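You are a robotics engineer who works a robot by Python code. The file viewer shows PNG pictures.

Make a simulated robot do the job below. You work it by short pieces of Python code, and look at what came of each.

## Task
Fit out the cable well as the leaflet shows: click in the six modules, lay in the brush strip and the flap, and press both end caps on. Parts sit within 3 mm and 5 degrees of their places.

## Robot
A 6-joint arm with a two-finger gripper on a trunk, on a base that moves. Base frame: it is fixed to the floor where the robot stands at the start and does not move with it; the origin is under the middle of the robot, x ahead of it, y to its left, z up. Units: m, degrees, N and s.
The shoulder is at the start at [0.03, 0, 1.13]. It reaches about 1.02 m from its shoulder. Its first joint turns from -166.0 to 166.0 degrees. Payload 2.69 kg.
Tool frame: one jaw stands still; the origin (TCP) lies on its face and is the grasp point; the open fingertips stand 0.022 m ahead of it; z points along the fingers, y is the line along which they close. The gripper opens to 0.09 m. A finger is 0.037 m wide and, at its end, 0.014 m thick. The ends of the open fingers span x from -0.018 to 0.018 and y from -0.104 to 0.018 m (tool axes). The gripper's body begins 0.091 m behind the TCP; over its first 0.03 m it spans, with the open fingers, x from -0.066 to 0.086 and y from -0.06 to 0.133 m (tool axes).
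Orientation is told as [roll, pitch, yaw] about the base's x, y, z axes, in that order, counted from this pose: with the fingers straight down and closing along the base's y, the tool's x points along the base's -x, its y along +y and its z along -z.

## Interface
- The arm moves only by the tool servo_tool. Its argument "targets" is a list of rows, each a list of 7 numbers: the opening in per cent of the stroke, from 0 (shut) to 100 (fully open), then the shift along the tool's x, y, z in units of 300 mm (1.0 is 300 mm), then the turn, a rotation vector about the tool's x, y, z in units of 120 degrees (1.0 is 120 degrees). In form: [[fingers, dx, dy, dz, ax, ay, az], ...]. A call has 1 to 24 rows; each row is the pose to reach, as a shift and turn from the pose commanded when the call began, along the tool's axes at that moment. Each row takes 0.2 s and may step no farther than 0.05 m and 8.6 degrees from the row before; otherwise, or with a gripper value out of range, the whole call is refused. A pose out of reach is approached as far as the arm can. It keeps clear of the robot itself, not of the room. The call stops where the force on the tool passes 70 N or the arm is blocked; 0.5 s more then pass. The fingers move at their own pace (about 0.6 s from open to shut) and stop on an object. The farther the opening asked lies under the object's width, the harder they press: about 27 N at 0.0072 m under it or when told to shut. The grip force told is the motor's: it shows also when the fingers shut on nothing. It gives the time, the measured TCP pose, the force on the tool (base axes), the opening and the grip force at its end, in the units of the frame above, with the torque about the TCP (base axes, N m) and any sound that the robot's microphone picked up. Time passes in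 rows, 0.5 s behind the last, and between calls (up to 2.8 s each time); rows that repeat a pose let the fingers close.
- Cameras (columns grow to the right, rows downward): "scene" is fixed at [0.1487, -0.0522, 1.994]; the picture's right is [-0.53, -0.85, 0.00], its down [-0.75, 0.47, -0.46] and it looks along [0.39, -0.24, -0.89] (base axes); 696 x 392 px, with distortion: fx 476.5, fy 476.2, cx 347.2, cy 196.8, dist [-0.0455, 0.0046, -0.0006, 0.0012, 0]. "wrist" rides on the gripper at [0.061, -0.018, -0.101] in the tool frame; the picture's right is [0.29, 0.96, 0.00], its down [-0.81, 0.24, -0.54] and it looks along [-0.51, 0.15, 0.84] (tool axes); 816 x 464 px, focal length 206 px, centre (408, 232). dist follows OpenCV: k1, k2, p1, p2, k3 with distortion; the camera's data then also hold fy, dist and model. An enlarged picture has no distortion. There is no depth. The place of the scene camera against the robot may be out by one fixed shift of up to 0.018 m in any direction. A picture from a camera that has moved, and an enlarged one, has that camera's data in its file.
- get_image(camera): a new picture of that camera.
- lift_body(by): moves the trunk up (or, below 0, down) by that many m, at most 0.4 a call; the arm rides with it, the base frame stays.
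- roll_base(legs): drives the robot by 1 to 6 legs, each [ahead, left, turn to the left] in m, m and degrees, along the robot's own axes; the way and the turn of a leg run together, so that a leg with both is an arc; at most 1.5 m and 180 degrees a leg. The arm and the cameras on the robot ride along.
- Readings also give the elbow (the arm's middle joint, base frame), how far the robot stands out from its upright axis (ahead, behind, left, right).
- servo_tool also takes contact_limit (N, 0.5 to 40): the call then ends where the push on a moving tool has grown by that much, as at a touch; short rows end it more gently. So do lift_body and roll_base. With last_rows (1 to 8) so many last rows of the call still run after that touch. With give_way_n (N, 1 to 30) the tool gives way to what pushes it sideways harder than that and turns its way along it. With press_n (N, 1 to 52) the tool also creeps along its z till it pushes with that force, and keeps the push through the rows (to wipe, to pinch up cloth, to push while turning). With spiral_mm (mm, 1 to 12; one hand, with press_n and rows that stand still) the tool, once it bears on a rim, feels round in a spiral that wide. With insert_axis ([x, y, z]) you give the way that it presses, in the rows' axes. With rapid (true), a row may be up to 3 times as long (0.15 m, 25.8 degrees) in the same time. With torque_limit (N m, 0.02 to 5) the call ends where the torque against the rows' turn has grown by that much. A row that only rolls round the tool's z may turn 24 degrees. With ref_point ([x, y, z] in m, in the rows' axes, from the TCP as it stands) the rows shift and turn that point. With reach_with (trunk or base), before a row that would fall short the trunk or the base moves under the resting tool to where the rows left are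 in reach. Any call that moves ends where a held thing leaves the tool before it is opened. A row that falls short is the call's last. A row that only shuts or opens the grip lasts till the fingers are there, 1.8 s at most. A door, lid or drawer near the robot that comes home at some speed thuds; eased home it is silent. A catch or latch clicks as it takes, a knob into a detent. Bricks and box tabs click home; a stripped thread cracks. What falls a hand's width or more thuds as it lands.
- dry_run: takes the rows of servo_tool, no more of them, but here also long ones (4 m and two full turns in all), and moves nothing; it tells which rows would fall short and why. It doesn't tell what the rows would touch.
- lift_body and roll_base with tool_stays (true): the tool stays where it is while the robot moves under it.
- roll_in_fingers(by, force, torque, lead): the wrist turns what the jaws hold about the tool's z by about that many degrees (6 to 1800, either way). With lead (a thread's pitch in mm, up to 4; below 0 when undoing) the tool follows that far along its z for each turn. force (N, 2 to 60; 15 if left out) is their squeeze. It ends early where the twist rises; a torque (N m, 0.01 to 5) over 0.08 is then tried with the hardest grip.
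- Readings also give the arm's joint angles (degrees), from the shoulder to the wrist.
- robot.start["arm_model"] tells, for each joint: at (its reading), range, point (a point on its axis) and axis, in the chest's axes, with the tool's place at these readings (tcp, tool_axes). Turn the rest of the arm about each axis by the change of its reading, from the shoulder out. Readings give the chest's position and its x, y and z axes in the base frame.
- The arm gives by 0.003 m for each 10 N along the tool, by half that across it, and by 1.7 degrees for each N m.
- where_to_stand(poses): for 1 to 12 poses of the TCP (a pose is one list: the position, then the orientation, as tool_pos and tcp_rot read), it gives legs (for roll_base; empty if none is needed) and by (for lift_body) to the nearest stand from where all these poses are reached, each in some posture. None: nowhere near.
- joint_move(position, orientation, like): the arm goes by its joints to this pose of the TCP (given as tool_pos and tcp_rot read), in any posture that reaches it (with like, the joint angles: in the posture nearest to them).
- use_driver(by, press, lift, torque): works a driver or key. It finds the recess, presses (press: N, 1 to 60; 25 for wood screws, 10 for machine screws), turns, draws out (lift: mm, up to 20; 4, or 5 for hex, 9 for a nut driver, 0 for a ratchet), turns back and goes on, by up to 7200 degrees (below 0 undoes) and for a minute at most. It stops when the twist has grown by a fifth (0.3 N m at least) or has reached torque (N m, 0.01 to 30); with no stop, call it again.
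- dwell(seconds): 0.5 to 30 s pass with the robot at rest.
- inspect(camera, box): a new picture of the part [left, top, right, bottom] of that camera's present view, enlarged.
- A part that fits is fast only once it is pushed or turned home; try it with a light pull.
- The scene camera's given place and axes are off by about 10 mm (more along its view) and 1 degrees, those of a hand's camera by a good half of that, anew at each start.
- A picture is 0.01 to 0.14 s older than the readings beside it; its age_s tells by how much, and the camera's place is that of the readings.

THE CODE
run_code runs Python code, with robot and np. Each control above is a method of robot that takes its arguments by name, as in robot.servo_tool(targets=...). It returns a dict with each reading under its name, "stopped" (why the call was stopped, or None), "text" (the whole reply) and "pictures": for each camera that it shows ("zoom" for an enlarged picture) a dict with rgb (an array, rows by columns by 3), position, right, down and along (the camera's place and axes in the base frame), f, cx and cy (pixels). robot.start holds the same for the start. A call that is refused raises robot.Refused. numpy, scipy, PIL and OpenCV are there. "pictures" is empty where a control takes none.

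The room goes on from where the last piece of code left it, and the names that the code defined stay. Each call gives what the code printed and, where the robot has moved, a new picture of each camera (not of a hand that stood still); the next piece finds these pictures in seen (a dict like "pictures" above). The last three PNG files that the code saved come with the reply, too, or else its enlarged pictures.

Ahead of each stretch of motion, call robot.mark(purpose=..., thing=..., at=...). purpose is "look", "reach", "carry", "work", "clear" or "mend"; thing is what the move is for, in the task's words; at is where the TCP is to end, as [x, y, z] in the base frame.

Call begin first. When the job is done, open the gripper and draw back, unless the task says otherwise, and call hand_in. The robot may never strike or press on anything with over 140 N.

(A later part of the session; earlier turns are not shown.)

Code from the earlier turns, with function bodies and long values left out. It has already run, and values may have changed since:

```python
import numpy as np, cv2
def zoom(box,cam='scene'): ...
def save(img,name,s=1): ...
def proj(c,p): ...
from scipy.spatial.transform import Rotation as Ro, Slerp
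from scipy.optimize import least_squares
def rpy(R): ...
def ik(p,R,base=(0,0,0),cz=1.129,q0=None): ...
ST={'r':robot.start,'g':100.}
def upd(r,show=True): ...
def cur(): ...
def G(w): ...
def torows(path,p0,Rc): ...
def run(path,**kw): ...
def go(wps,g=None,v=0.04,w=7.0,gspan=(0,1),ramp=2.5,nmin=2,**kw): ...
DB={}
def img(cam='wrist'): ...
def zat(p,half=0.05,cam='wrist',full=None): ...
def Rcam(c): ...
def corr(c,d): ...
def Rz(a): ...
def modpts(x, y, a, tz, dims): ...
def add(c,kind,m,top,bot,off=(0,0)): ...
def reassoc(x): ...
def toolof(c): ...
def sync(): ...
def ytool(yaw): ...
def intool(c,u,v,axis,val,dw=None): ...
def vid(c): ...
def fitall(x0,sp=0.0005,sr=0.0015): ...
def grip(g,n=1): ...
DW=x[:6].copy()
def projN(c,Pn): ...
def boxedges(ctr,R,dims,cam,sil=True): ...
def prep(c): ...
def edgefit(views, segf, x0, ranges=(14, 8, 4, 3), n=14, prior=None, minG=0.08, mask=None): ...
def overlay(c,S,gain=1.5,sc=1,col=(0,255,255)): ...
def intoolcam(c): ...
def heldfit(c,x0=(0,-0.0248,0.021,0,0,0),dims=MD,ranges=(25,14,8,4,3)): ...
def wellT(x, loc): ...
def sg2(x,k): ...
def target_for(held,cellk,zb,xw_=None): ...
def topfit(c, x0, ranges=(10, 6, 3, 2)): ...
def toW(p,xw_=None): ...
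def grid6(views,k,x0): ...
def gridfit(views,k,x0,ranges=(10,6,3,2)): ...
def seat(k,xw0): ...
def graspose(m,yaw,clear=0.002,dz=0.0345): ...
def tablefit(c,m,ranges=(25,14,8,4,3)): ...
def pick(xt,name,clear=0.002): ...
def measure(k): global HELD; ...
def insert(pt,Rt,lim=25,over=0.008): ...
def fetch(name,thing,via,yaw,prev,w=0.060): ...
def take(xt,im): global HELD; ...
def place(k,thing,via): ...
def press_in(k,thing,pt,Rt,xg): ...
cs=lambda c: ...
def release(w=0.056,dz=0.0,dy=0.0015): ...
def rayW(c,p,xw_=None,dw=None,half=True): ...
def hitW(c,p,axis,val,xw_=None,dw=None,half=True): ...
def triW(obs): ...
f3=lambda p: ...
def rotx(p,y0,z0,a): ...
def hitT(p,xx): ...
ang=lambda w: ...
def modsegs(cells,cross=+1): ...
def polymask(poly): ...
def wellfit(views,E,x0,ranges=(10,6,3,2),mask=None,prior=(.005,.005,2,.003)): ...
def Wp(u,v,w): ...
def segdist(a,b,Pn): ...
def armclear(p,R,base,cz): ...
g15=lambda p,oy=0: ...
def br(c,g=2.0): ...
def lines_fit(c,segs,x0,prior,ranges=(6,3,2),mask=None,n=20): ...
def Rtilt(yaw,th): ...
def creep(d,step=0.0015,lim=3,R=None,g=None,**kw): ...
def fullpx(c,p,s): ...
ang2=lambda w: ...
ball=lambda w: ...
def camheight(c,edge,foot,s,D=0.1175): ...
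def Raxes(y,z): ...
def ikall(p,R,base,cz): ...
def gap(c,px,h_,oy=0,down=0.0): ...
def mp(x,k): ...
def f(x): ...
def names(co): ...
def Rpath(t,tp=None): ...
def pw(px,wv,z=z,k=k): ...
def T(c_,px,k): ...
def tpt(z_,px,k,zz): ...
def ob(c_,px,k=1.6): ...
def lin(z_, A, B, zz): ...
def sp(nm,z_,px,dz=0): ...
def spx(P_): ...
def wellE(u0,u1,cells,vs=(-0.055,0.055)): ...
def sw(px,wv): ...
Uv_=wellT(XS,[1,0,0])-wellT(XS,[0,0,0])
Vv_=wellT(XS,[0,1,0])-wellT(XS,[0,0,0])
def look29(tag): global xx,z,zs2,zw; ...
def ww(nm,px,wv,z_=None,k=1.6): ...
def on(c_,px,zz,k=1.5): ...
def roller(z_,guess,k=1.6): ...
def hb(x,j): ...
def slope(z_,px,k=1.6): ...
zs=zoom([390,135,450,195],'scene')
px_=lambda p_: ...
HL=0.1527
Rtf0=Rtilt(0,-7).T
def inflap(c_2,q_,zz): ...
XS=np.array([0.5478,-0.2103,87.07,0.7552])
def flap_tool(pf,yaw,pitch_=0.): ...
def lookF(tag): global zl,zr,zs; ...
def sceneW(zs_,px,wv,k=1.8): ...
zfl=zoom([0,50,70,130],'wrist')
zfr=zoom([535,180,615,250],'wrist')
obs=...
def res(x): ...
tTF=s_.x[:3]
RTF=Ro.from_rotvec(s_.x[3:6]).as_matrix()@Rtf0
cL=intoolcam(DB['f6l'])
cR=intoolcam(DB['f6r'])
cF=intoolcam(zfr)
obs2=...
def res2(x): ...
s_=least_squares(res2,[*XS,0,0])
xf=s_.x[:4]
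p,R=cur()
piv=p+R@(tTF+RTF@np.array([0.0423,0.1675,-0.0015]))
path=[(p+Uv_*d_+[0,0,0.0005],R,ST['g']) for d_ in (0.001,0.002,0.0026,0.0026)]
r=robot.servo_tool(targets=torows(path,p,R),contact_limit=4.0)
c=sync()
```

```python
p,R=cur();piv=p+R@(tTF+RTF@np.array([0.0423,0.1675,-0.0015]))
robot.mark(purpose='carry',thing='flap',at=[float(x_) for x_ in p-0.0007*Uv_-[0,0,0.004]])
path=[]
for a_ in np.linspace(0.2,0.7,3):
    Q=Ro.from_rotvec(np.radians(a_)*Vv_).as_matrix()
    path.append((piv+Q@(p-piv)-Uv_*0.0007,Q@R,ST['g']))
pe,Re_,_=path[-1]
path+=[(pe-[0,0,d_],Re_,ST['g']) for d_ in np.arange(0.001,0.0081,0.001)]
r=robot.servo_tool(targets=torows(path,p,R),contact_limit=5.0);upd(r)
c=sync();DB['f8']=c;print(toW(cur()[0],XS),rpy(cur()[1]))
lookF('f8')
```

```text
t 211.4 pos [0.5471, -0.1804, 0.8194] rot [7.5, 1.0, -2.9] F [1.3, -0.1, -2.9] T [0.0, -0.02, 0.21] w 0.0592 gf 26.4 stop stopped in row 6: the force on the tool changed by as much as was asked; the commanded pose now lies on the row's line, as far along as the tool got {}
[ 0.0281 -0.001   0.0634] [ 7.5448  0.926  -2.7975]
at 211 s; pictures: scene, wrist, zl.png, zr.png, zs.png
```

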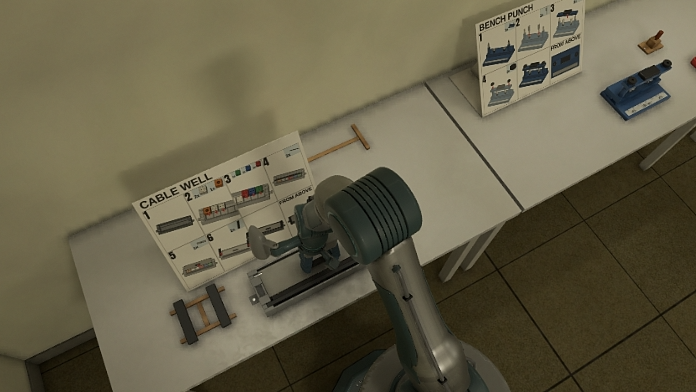

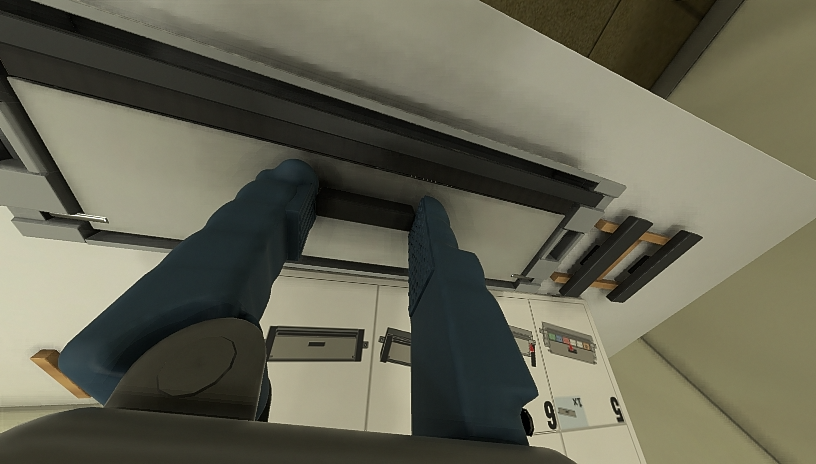

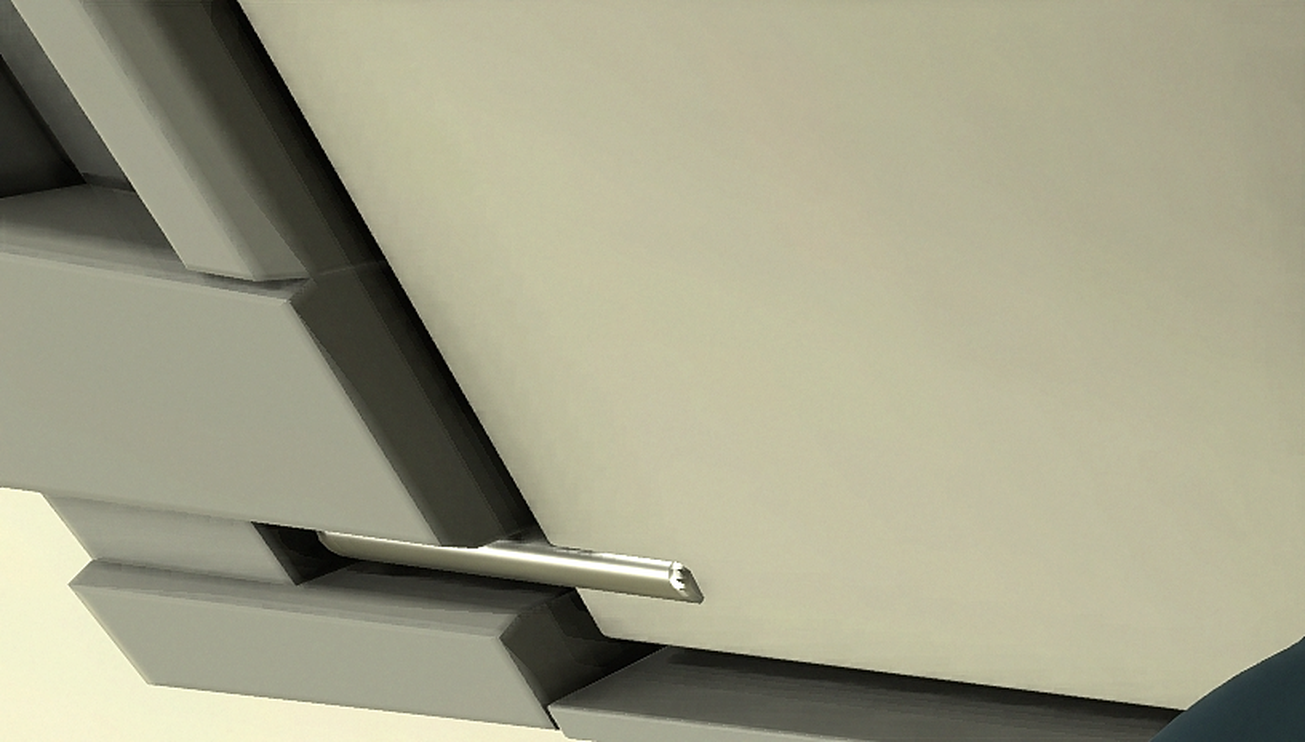

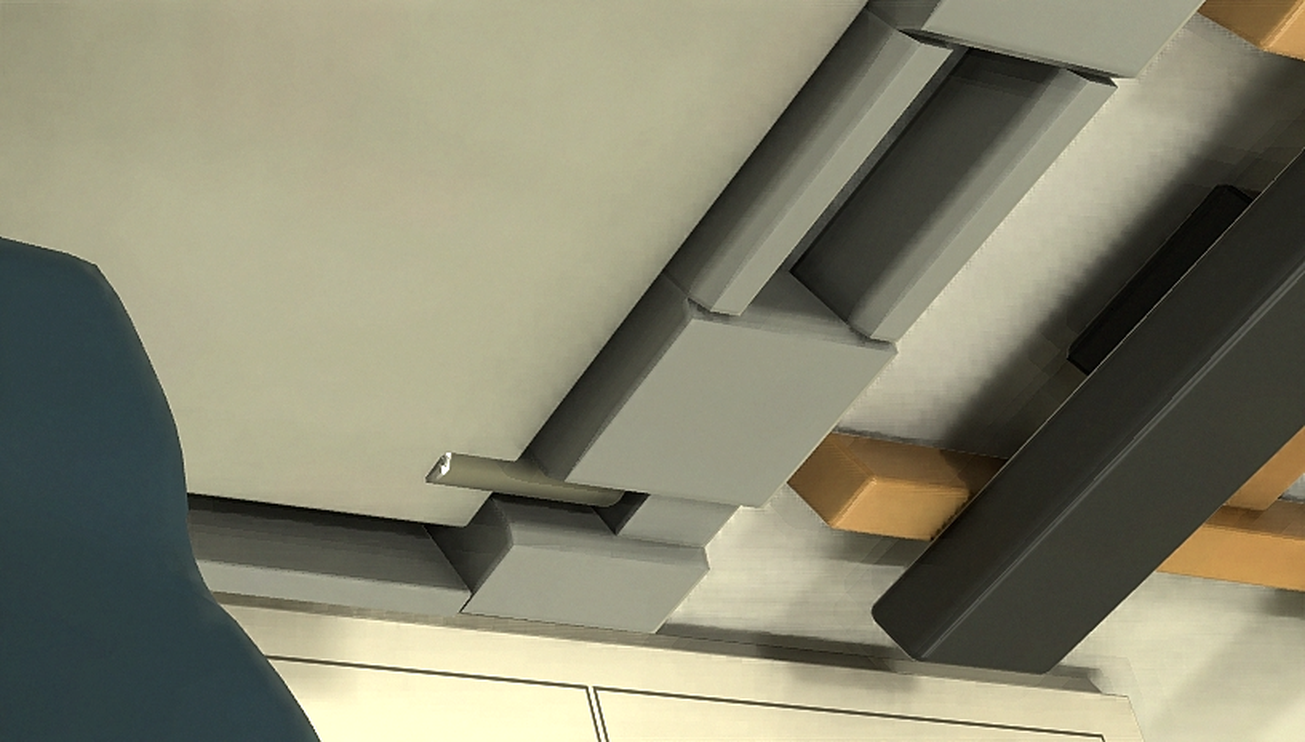

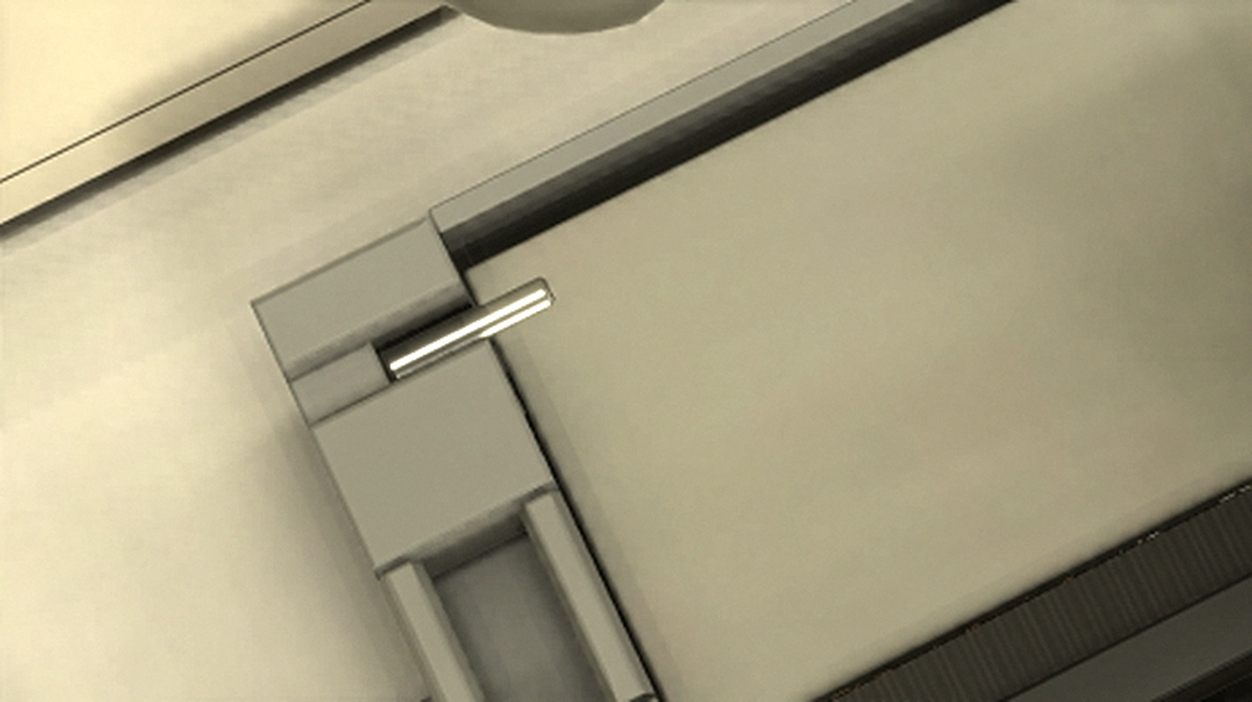

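```python
p,R=cur()
Rn=Rz(0.15)@R
path=[(p+Vv_*0.0004-[0,0,d_],Rn,ST['g']) for d_ in np.arange(0.001,0.0081,0.001)]
r=robot.servo_tool(targets=torows(path,p,R),contact_limit=7.0);upd(r)
c=sync();DB['f9']=c;print(toW(cur()[0],XS),rpy(cur()[1]))
lookF('f9')
```

```text
t 212.8 pos [0.5475, -0.1807, 0.8187] rot [7.4, 1.1, -3.0] F [1.8, 0.9, -1.7] T [0.11, -0.02, 0.3] w 0.0592 gf 26.5 stop stopped in row 4: the force on the tool changed by as much as was asked; the commanded pose now lies on the row's line, as far along as the tool got {}
[ 0.0293 -0.0019  0.0638] [ 7.5159  0.9245 -2.9019]
at 213 s; pictures: scene, wrist, zl.png, zr.png, zs.png
```

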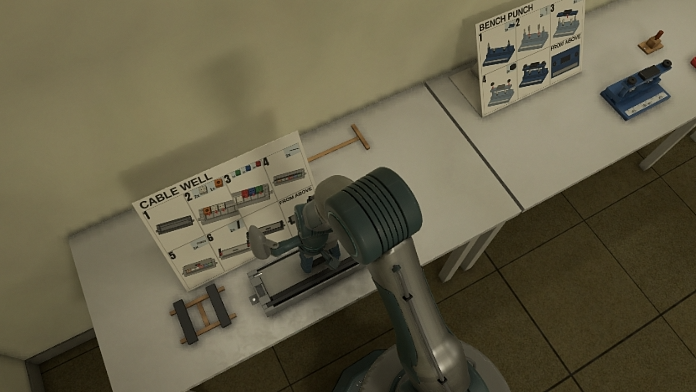

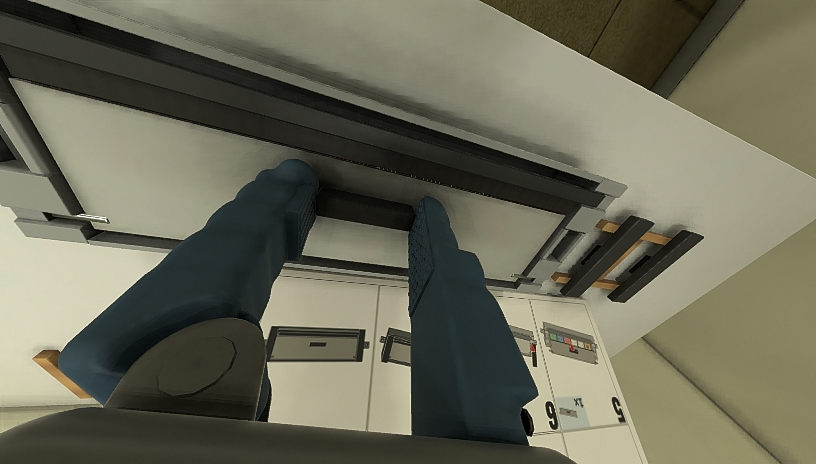

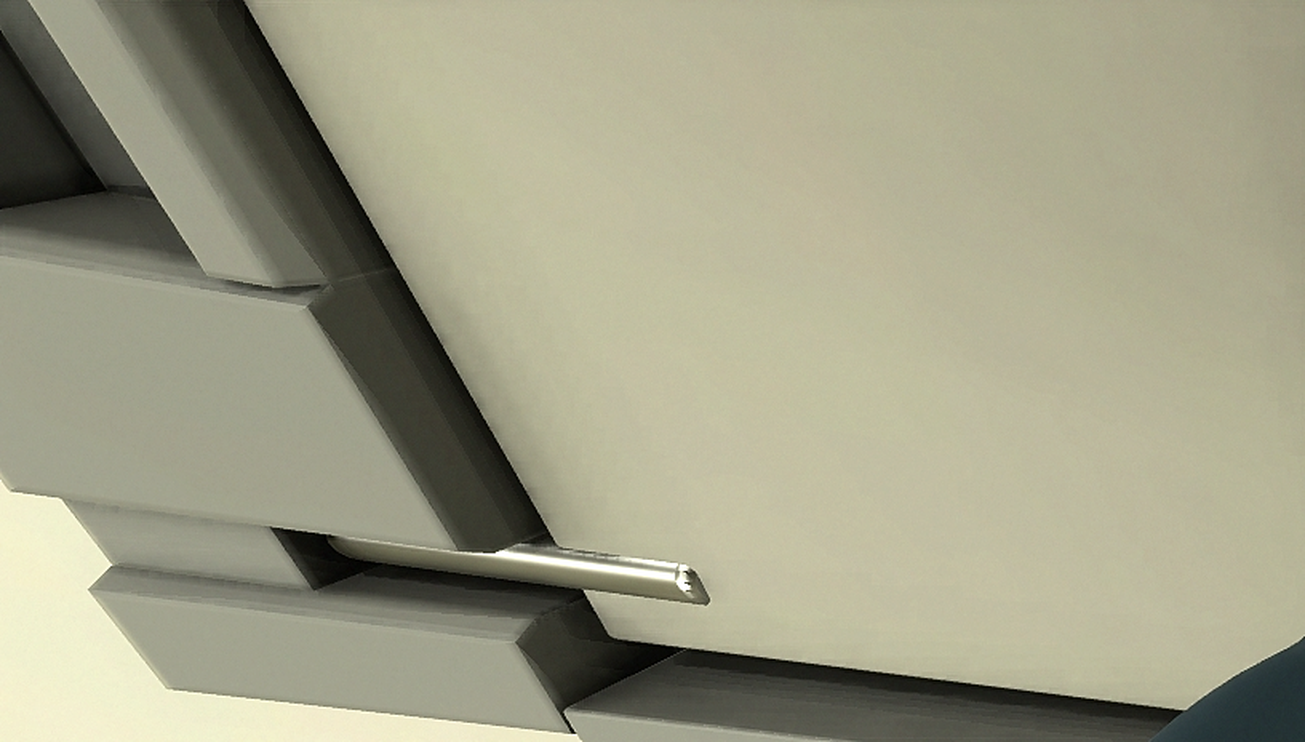

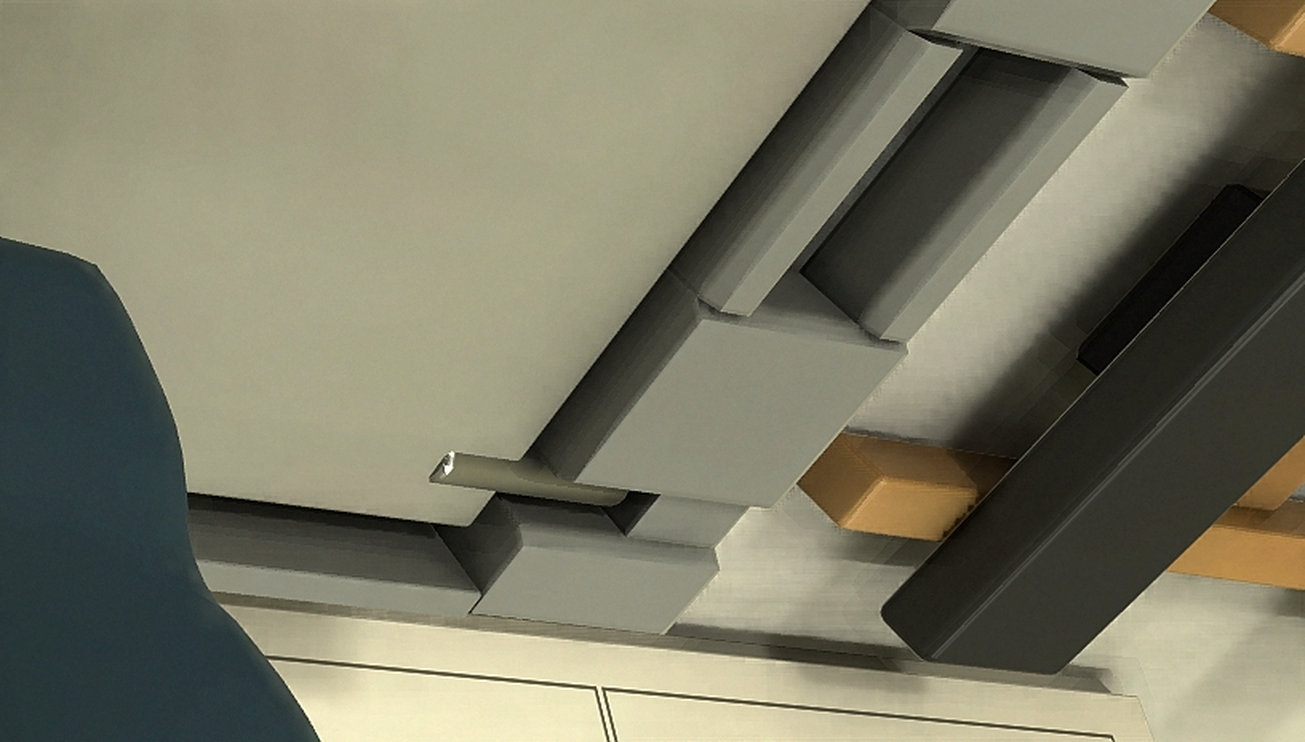

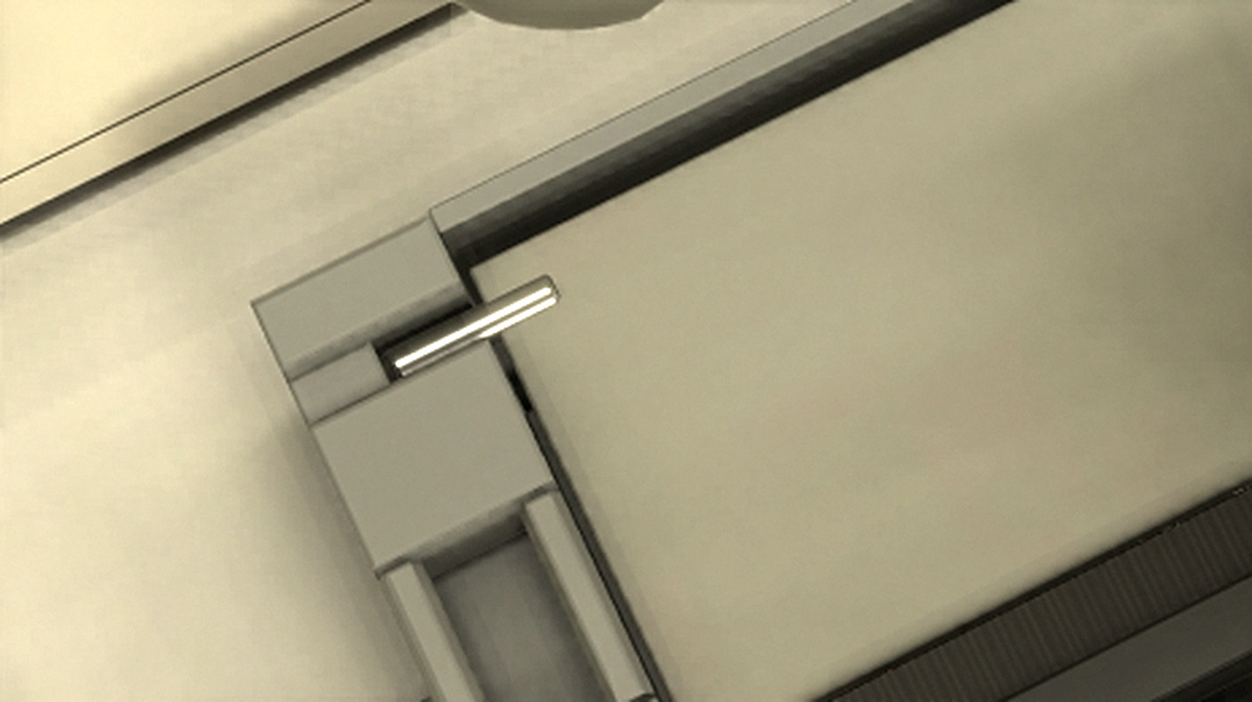

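```python
zc=zoom([545,205,715,315],'wrist');DB['f9caps']=zc;save(br(zc,2.5),'zc.png',1.6)
zs=zoom([160,278,245,352],'scene');DB['f9capsS']=zs;save(br(zs,2.0),'zs.png',1.8)
for k_ in ['s1_caps']: save(br(DB[k_],2.5),'zo.png',1.5);print(np.round(DB[k_]['position'],3))
```

```text
[0.681 0.188 1.185]
at 213 s; pictures: zc.png, zs.png, zo.png
```

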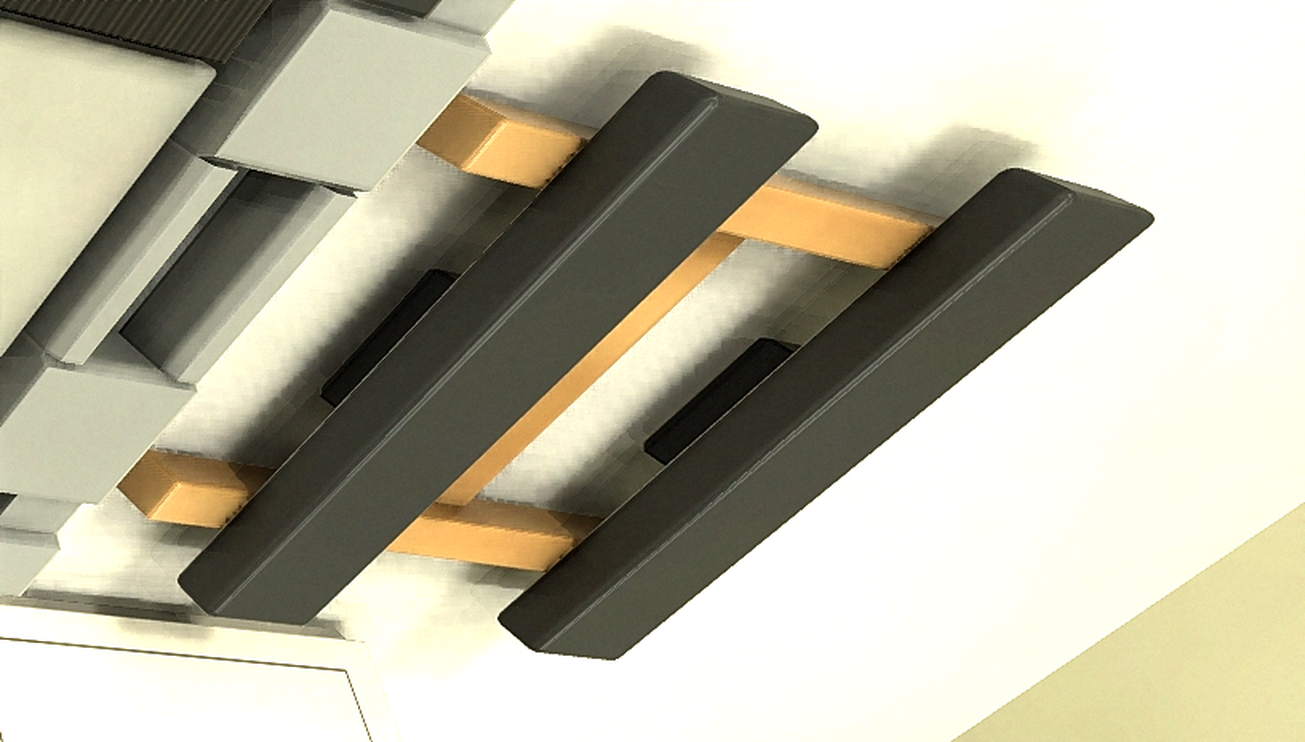

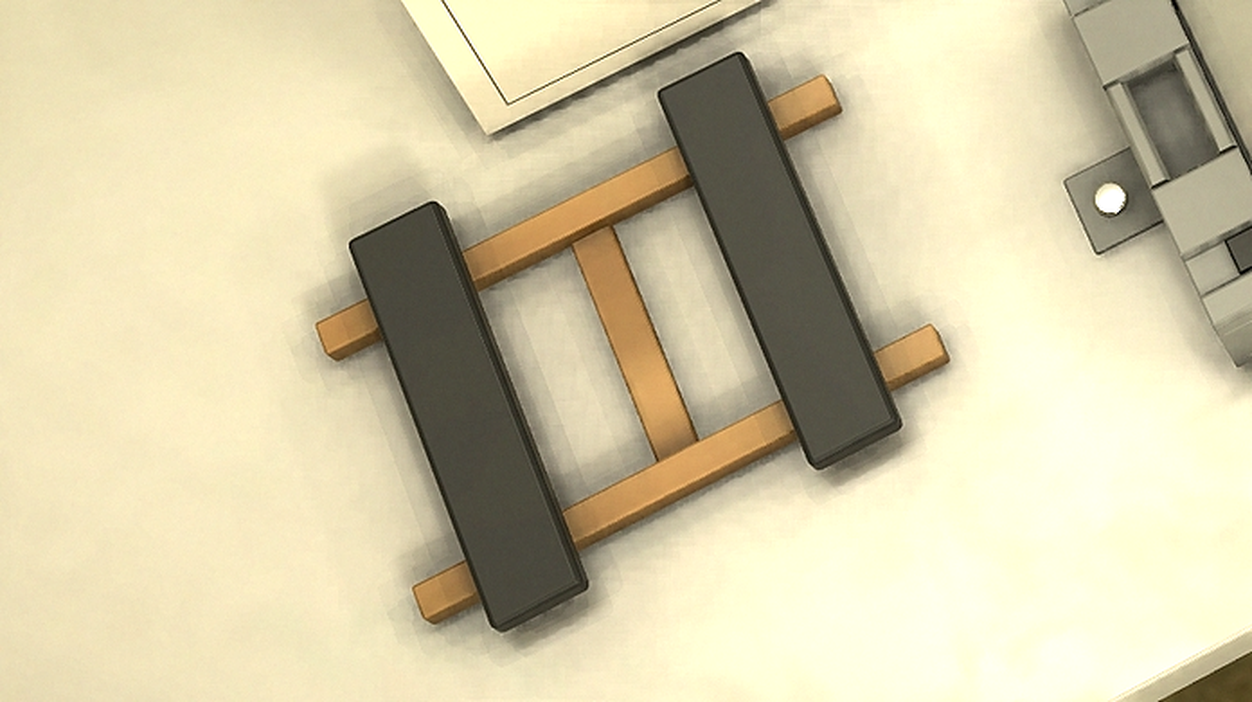

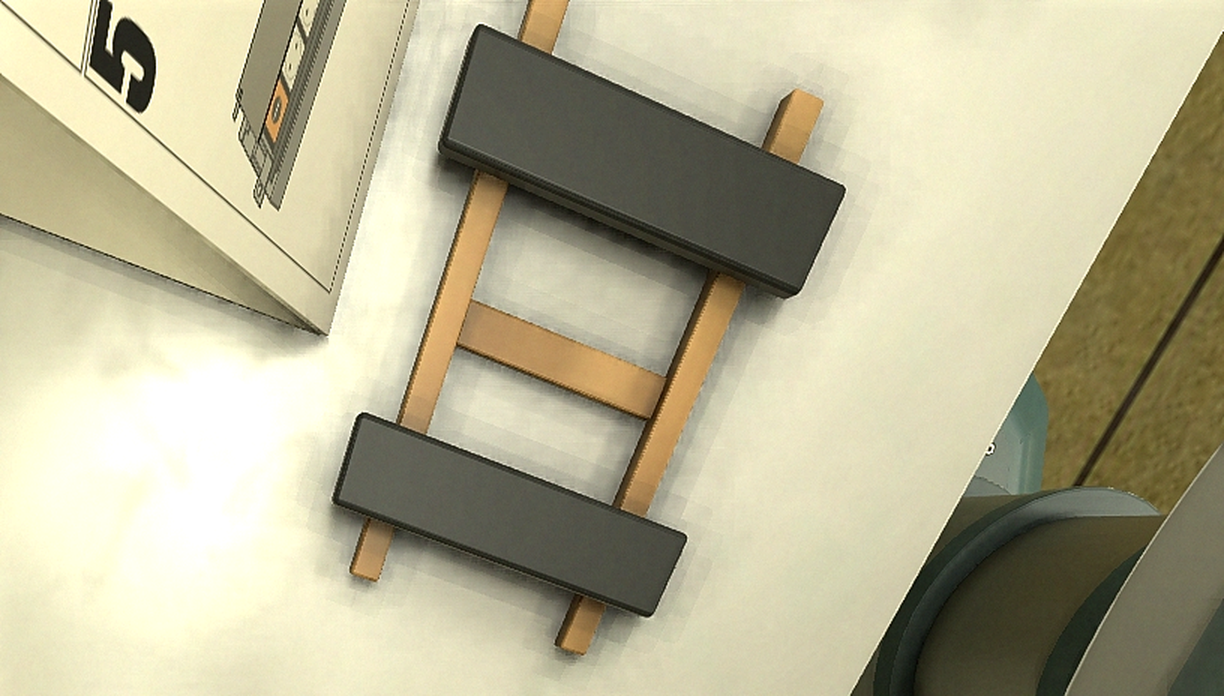

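```python
cw=corr(zc,DW);cS=cs(zs)
def capsegs(x,j,cams):
    # x: u1,v1,yaw1,u2,v2,yaw2,top,L,W,T,du,dv (scene offset)
    out=[]
    for i in (0,3):
        off=np.array([x[10],x[11],0]) if j==1 else 0
        ctr=wellT(XS,np.array([x[i],x[i+1],x[6]-x[9]/2])+off);Rr=Rz(XS[2]-90+x[i+2])
        E=boxedges(wellT(XS,[x0c[i],x0c[i+1],0.015]),Rz(XS[2]-90),[1,1,1],cams[j]['position']) if False else boxedges(ctr,Rr,[x[7],x[8],x[9]],cams[j]['position'])
        out+=[[ctr+Rr@a,ctr+Rr@b] for a,b in E]
    return np.array(out)
for nm,px in [('R',(665,92)),('R',(745,53)),('R',(901,420)),('R',(815,461)),('L',(349,244)),('L',(440,202)),('L',(586,582)),('L',(495,624))]: print(nm,sceneW(zs,px,0.020).round(4))
for nm,px,wv in [('R top in',(717,100),.02),('R top out',(820,124),.02),('R top in',(215,616),.02),('R top out',(305,625),.02),('R bot in',(660,69),.01),('R bot in',(176,581),.01),('L top in',(1072,195),.02),('L top out',(1157,216),.02),('L top in',(540,653),.02),('L top out',(616,660),.02),('L bot',(1010,167),.01),('L bot',(496,619),.01),('peg',(433,268),0.0),('peg',(319,392),0.0),('blk',(370,192),.0425),('blk',(197,390),.0425)]:
    print(nm,hitW(zc,px_(px),2,wv,xw_=XS,half=False).round(4))
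print(sceneW(zs,(1152,190),.0425),sceneW(zs,(1103,88),.0425))
```

```text
R [0.2926 0.0802 0.02  ]
R [0.2688 0.0802 0.02  ]
R [ 0.2687 -0.0359  0.02  ]
R [ 0.2932 -0.0351  0.02  ]
L [0.3845 0.081  0.02  ]
L [0.3585 0.0803 0.02  ]
L [ 0.3586 -0.036   0.02  ]
L [ 0.3836 -0.0348  0.02  ]
R top in [ 0.2614 -0.0344  0.02  ]
R top out [ 0.284 -0.035  0.02 ]
R top in [0.2628 0.0778 0.02  ]
R top out [0.2853 0.0776 0.02  ]
R bot in [ 0.2641 -0.0346  0.01  ]
R bot in [0.2645 0.0795 0.01  ]
L top in [ 0.3481 -0.0347  0.02  ]
L top out [ 0.3714 -0.0351  0.02  ]
L top in [0.3505 0.0781 0.02  ]
L top out [0.3728 0.0777 0.02  ]
L bot [ 0.3524 -0.0346  0.01  ]
L bot [0.3527 0.0796 0.01  ]
peg [0.2738 0.0092 0.    ]
peg [0.2741 0.0382 0.    ]
blk [ 0.1817 -0.0174  0.0425]
blk [0.1817 0.0151 0.0425]
[ 0.1828 -0.0174  0.0425] [0.1833 0.0152 0.0425]
at 213 s; pictures: none, as the robot has not moved
```

```python
p,R=cur()
robot.mark(purpose='clear',thing='flap',at=[float(x_) for x_ in p+[0,0,0.03]])
r=run([(p+R[:,1]*0.0005,R,G(0.0625)),(p+R[:,1]*0.002+[0,0,0.0005],R,G(0.068)),(p+R[:,1]*0.003+[0,0,0.004],R,G(0.068))]+[(p+Uv_*0.003+[0,0,dz_],R,G(0.068)) for dz_ in (0.012,0.022)])
assert not r['stopped']
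p,R=cur();Rc=Rtilt(XS[2]-90,-11)
robot.mark(purpose='reach',thing='end cap',at=[float(x_) for x_ in wellT(XS,[0.289,0.0194,0.0274])])
r=go([(wellT(XS,[0.07,0.002,0.10]),R),(wellT(XS,[0.22,0.014,0.097]),Rc),(wellT(XS,[0.289,0.0194,0.062]),Rc)],g=G(0.034),v=0.04,gspan=(0.2,0.8),ramp=2.5)
c=sync();DB['c1']=c;print(toW(cur()[0],XS),rpy(cur()[1]))
z=zoom([300,40,500,320],'wrist');DB['c1z']=z;save(br(z,2.0),'z.png',1.6)
zs=zoom([245,200,405,325],'scene');DB['c1s']=zs;save(br(zs,1.6),'zs.png',1.8)
```

```text
t 214.2 pos [0.5475, -0.1772, 0.84] rot [7.9, 1.0, -2.9] F [-0.2, 0.0, -0.1] T [-0.01, -0.01, 0.01] w 0.0686 gf 0.1 stop None {}
t 217.4 pos [0.5819, 0.0784, 0.8163] rot [10.5, 0.1, -2.9] F [0.4, 0.5, -0.6] T [-0.01, 0.04, 0.03] w 0.0339 gf 0.0 stop None {}
[0.2895 0.0209 0.0612] [10.7149  0.0317 -2.9439]
at 217 s; pictures: scene, wrist, z.png, zs.png
```

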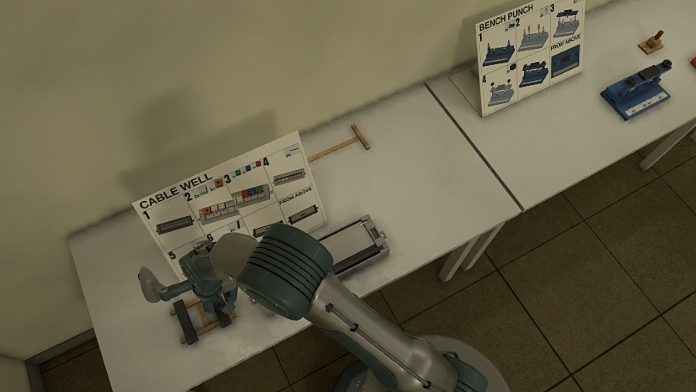

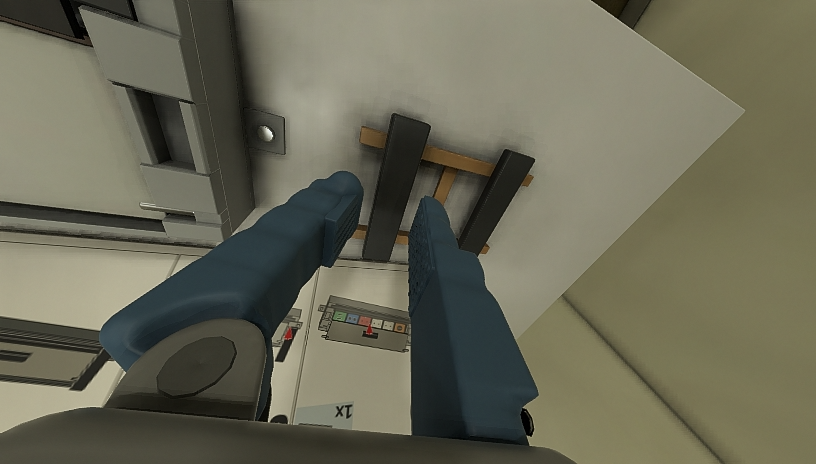

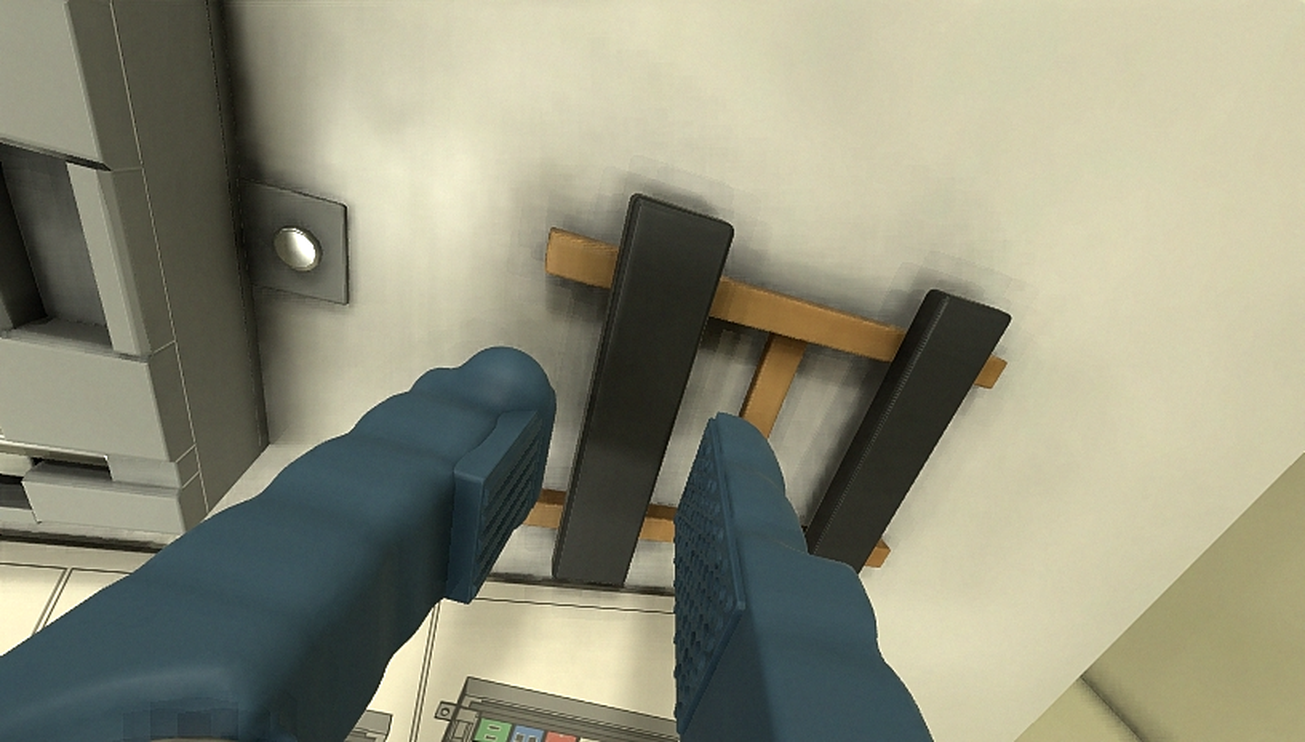

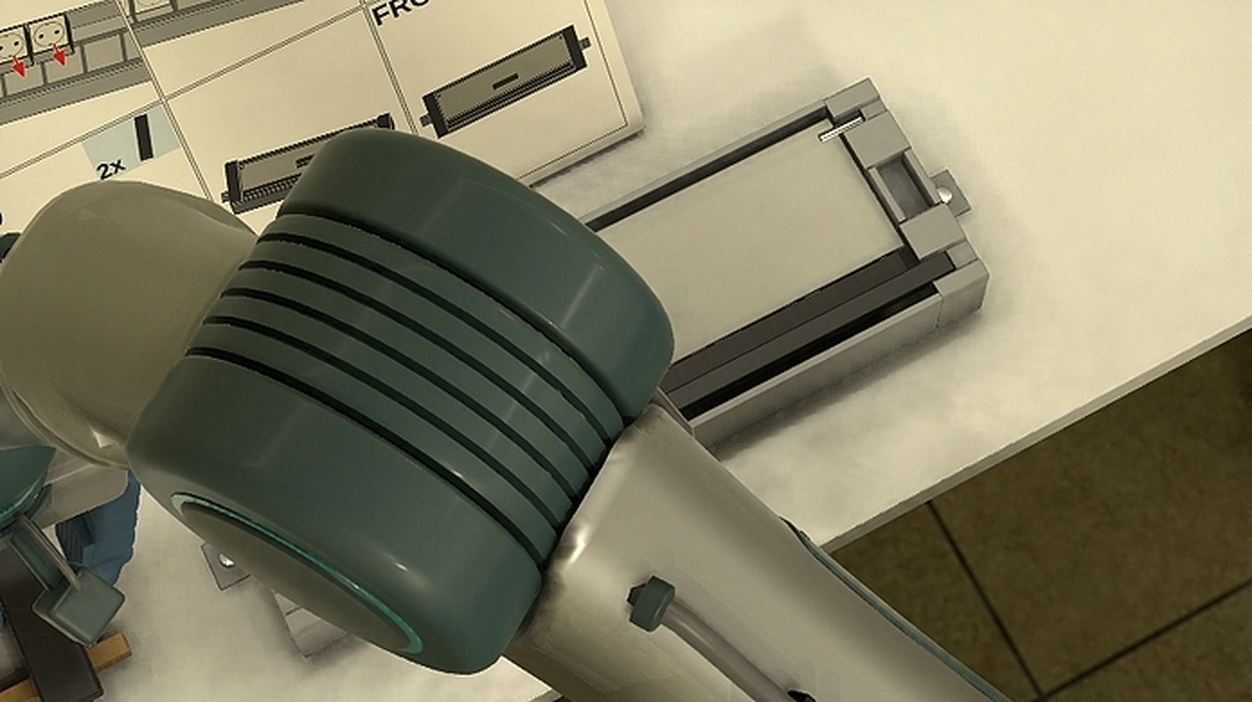

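```python
cams=[corr(DB['c1z'],DW),corr(DB['f9caps'],DW)]
def capE(u,v,yw,top,L,W,T,cam,xw):
    ctr=wellT(xw,np.array([u,v,top-T/2]));Rr=Rz(xw[2]-90+yw)
    return [[ctr+Rr@a,ctr+Rr@b] for a,b in boxedges(ctr,Rr,[L,W,T],cam['position'])]
def cs2(x,j):
    o_=(x[10],x[11]) if j else (0,0)
    return np.array(capE(x[0]+o_[0],x[1]+o_[1],x[2],x[6],x[7],x[8],x[9],cams[j],XS)+capE(x[3]+o_[0],x[4]+o_[1],x[5],x[6],x[7],x[8],x[9],cams[j],XS))
x0=[0.279,0.0224,0,0.370,0.0226,0,0.016,0.1155,0.0245,0.009,0,0]
xc,info=edgefit(cams,cs2,x0,ranges=(22,12,7,4,3),prior=[.01,.01,2,.01,.01,2,.005,.0005,.001,.002,.001,.001]);print(xc.round(4),info['med'],info['inl'])
save(overlay(cams[0],cs2(xc,0),2.0,1.6),'o.png');save(overlay(cams[1],cs2(xc,1),2.0,1.6),'o2.png')
```

```text
[ 0.2824  0.025   0.1599  0.3714  0.025   0.2997  0.0169  0.1156  0.0247
  0.0086 -0.0032 -0.0019] 0.2 0.94
at 217 s; pictures: o.png, o2.png
```

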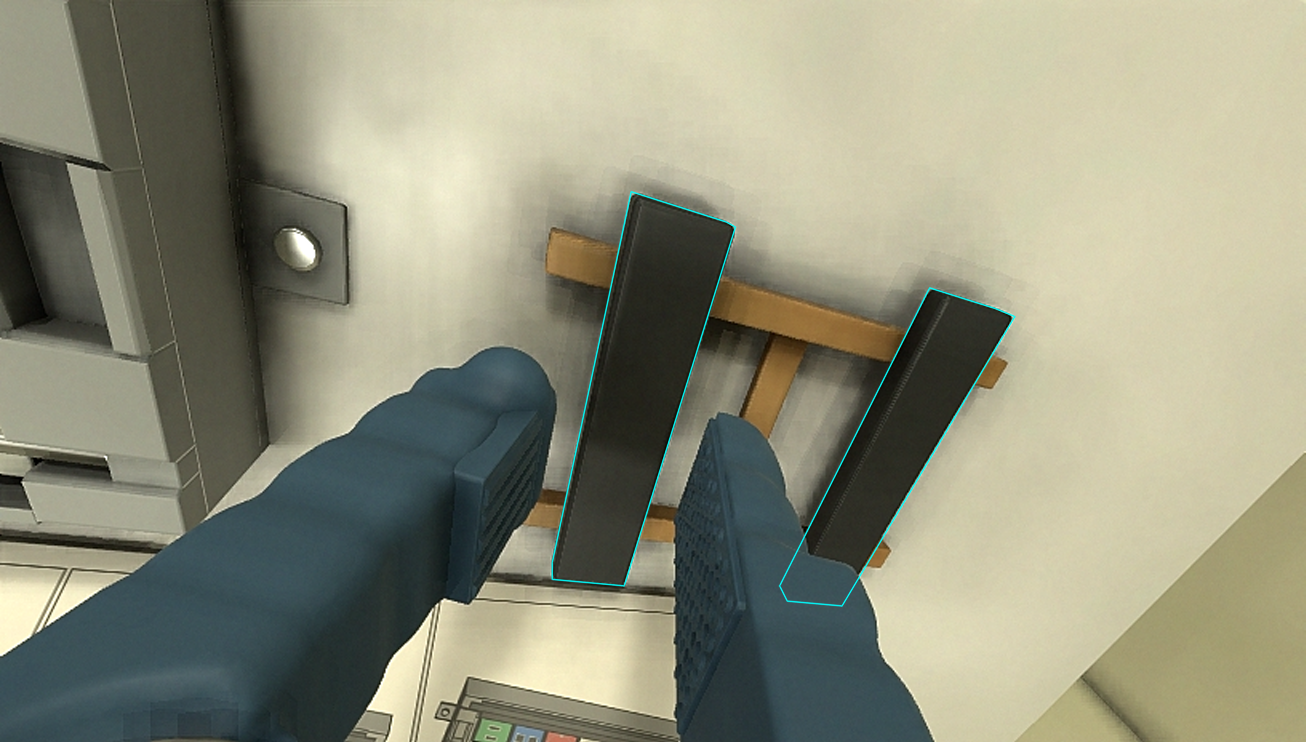

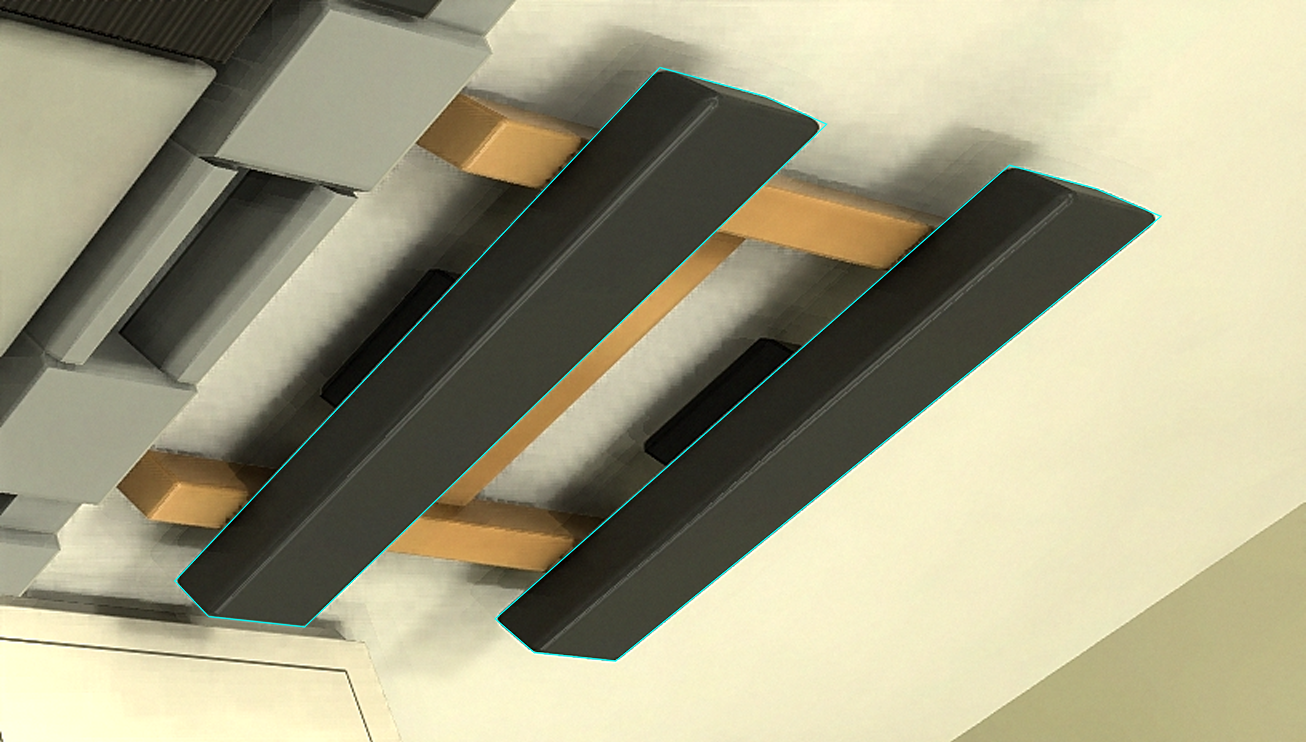

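```python
Rc=Rtilt(XS[2]-90+0.2,-11)
pg=wellT(XS,[0.2924,0.0222,0.0278])
robot.mark(purpose='reach',thing='end cap',at=[float(x_) for x_ in pg])
r=go([(pg+[0,0,0.016],Rc),(pg,Rc)],v=0.010,ramp=2.2)
c=sync();DB['c2']=c;print(toW(cur()[0],XS),rpy(cur()[1]))
z=zoom([310,90,490,310],'wrist');DB['c2z']=z;save(br(z,2.2),'z.png',1.6)
cw=corr(z,DW)
CD=(0.1156,0.0247,0.0086)
x2,info=edgefit([cw],lambda x,j:np.array(capE(*x,*CD,cw,XS)),[0.2824,0.025,0.2,0.0169],ranges=(12,7,4,3),prior=[.01,.01,2,.005]);print(x2.round(4),info['med'],info['inl'],'rel',(x2[[0,1,3]]-toW(cur()[0],XS)).round(4))
save(overlay(cw,capE(*x2,*CD,cw,XS),2.2,1.6),'z.png')
```

```text
t 218.9 pos [0.5853, 0.0804, 0.7828] rot [11.0, 0.0, -3.0] F [0.4, -0.3, 0.3] T [0.02, 0.01, 0.02] w 0.0339 gf 0.1 stop None {}
[0.2923 0.0218 0.0286] [11.1283 -0.1072 -2.9677]
[0.2824 0.0239 0.0716 0.0166] 0.26 0.9 rel [-0.0098  0.0021 -0.012 ]
at 219 s; pictures: scene, wrist, z.png
```

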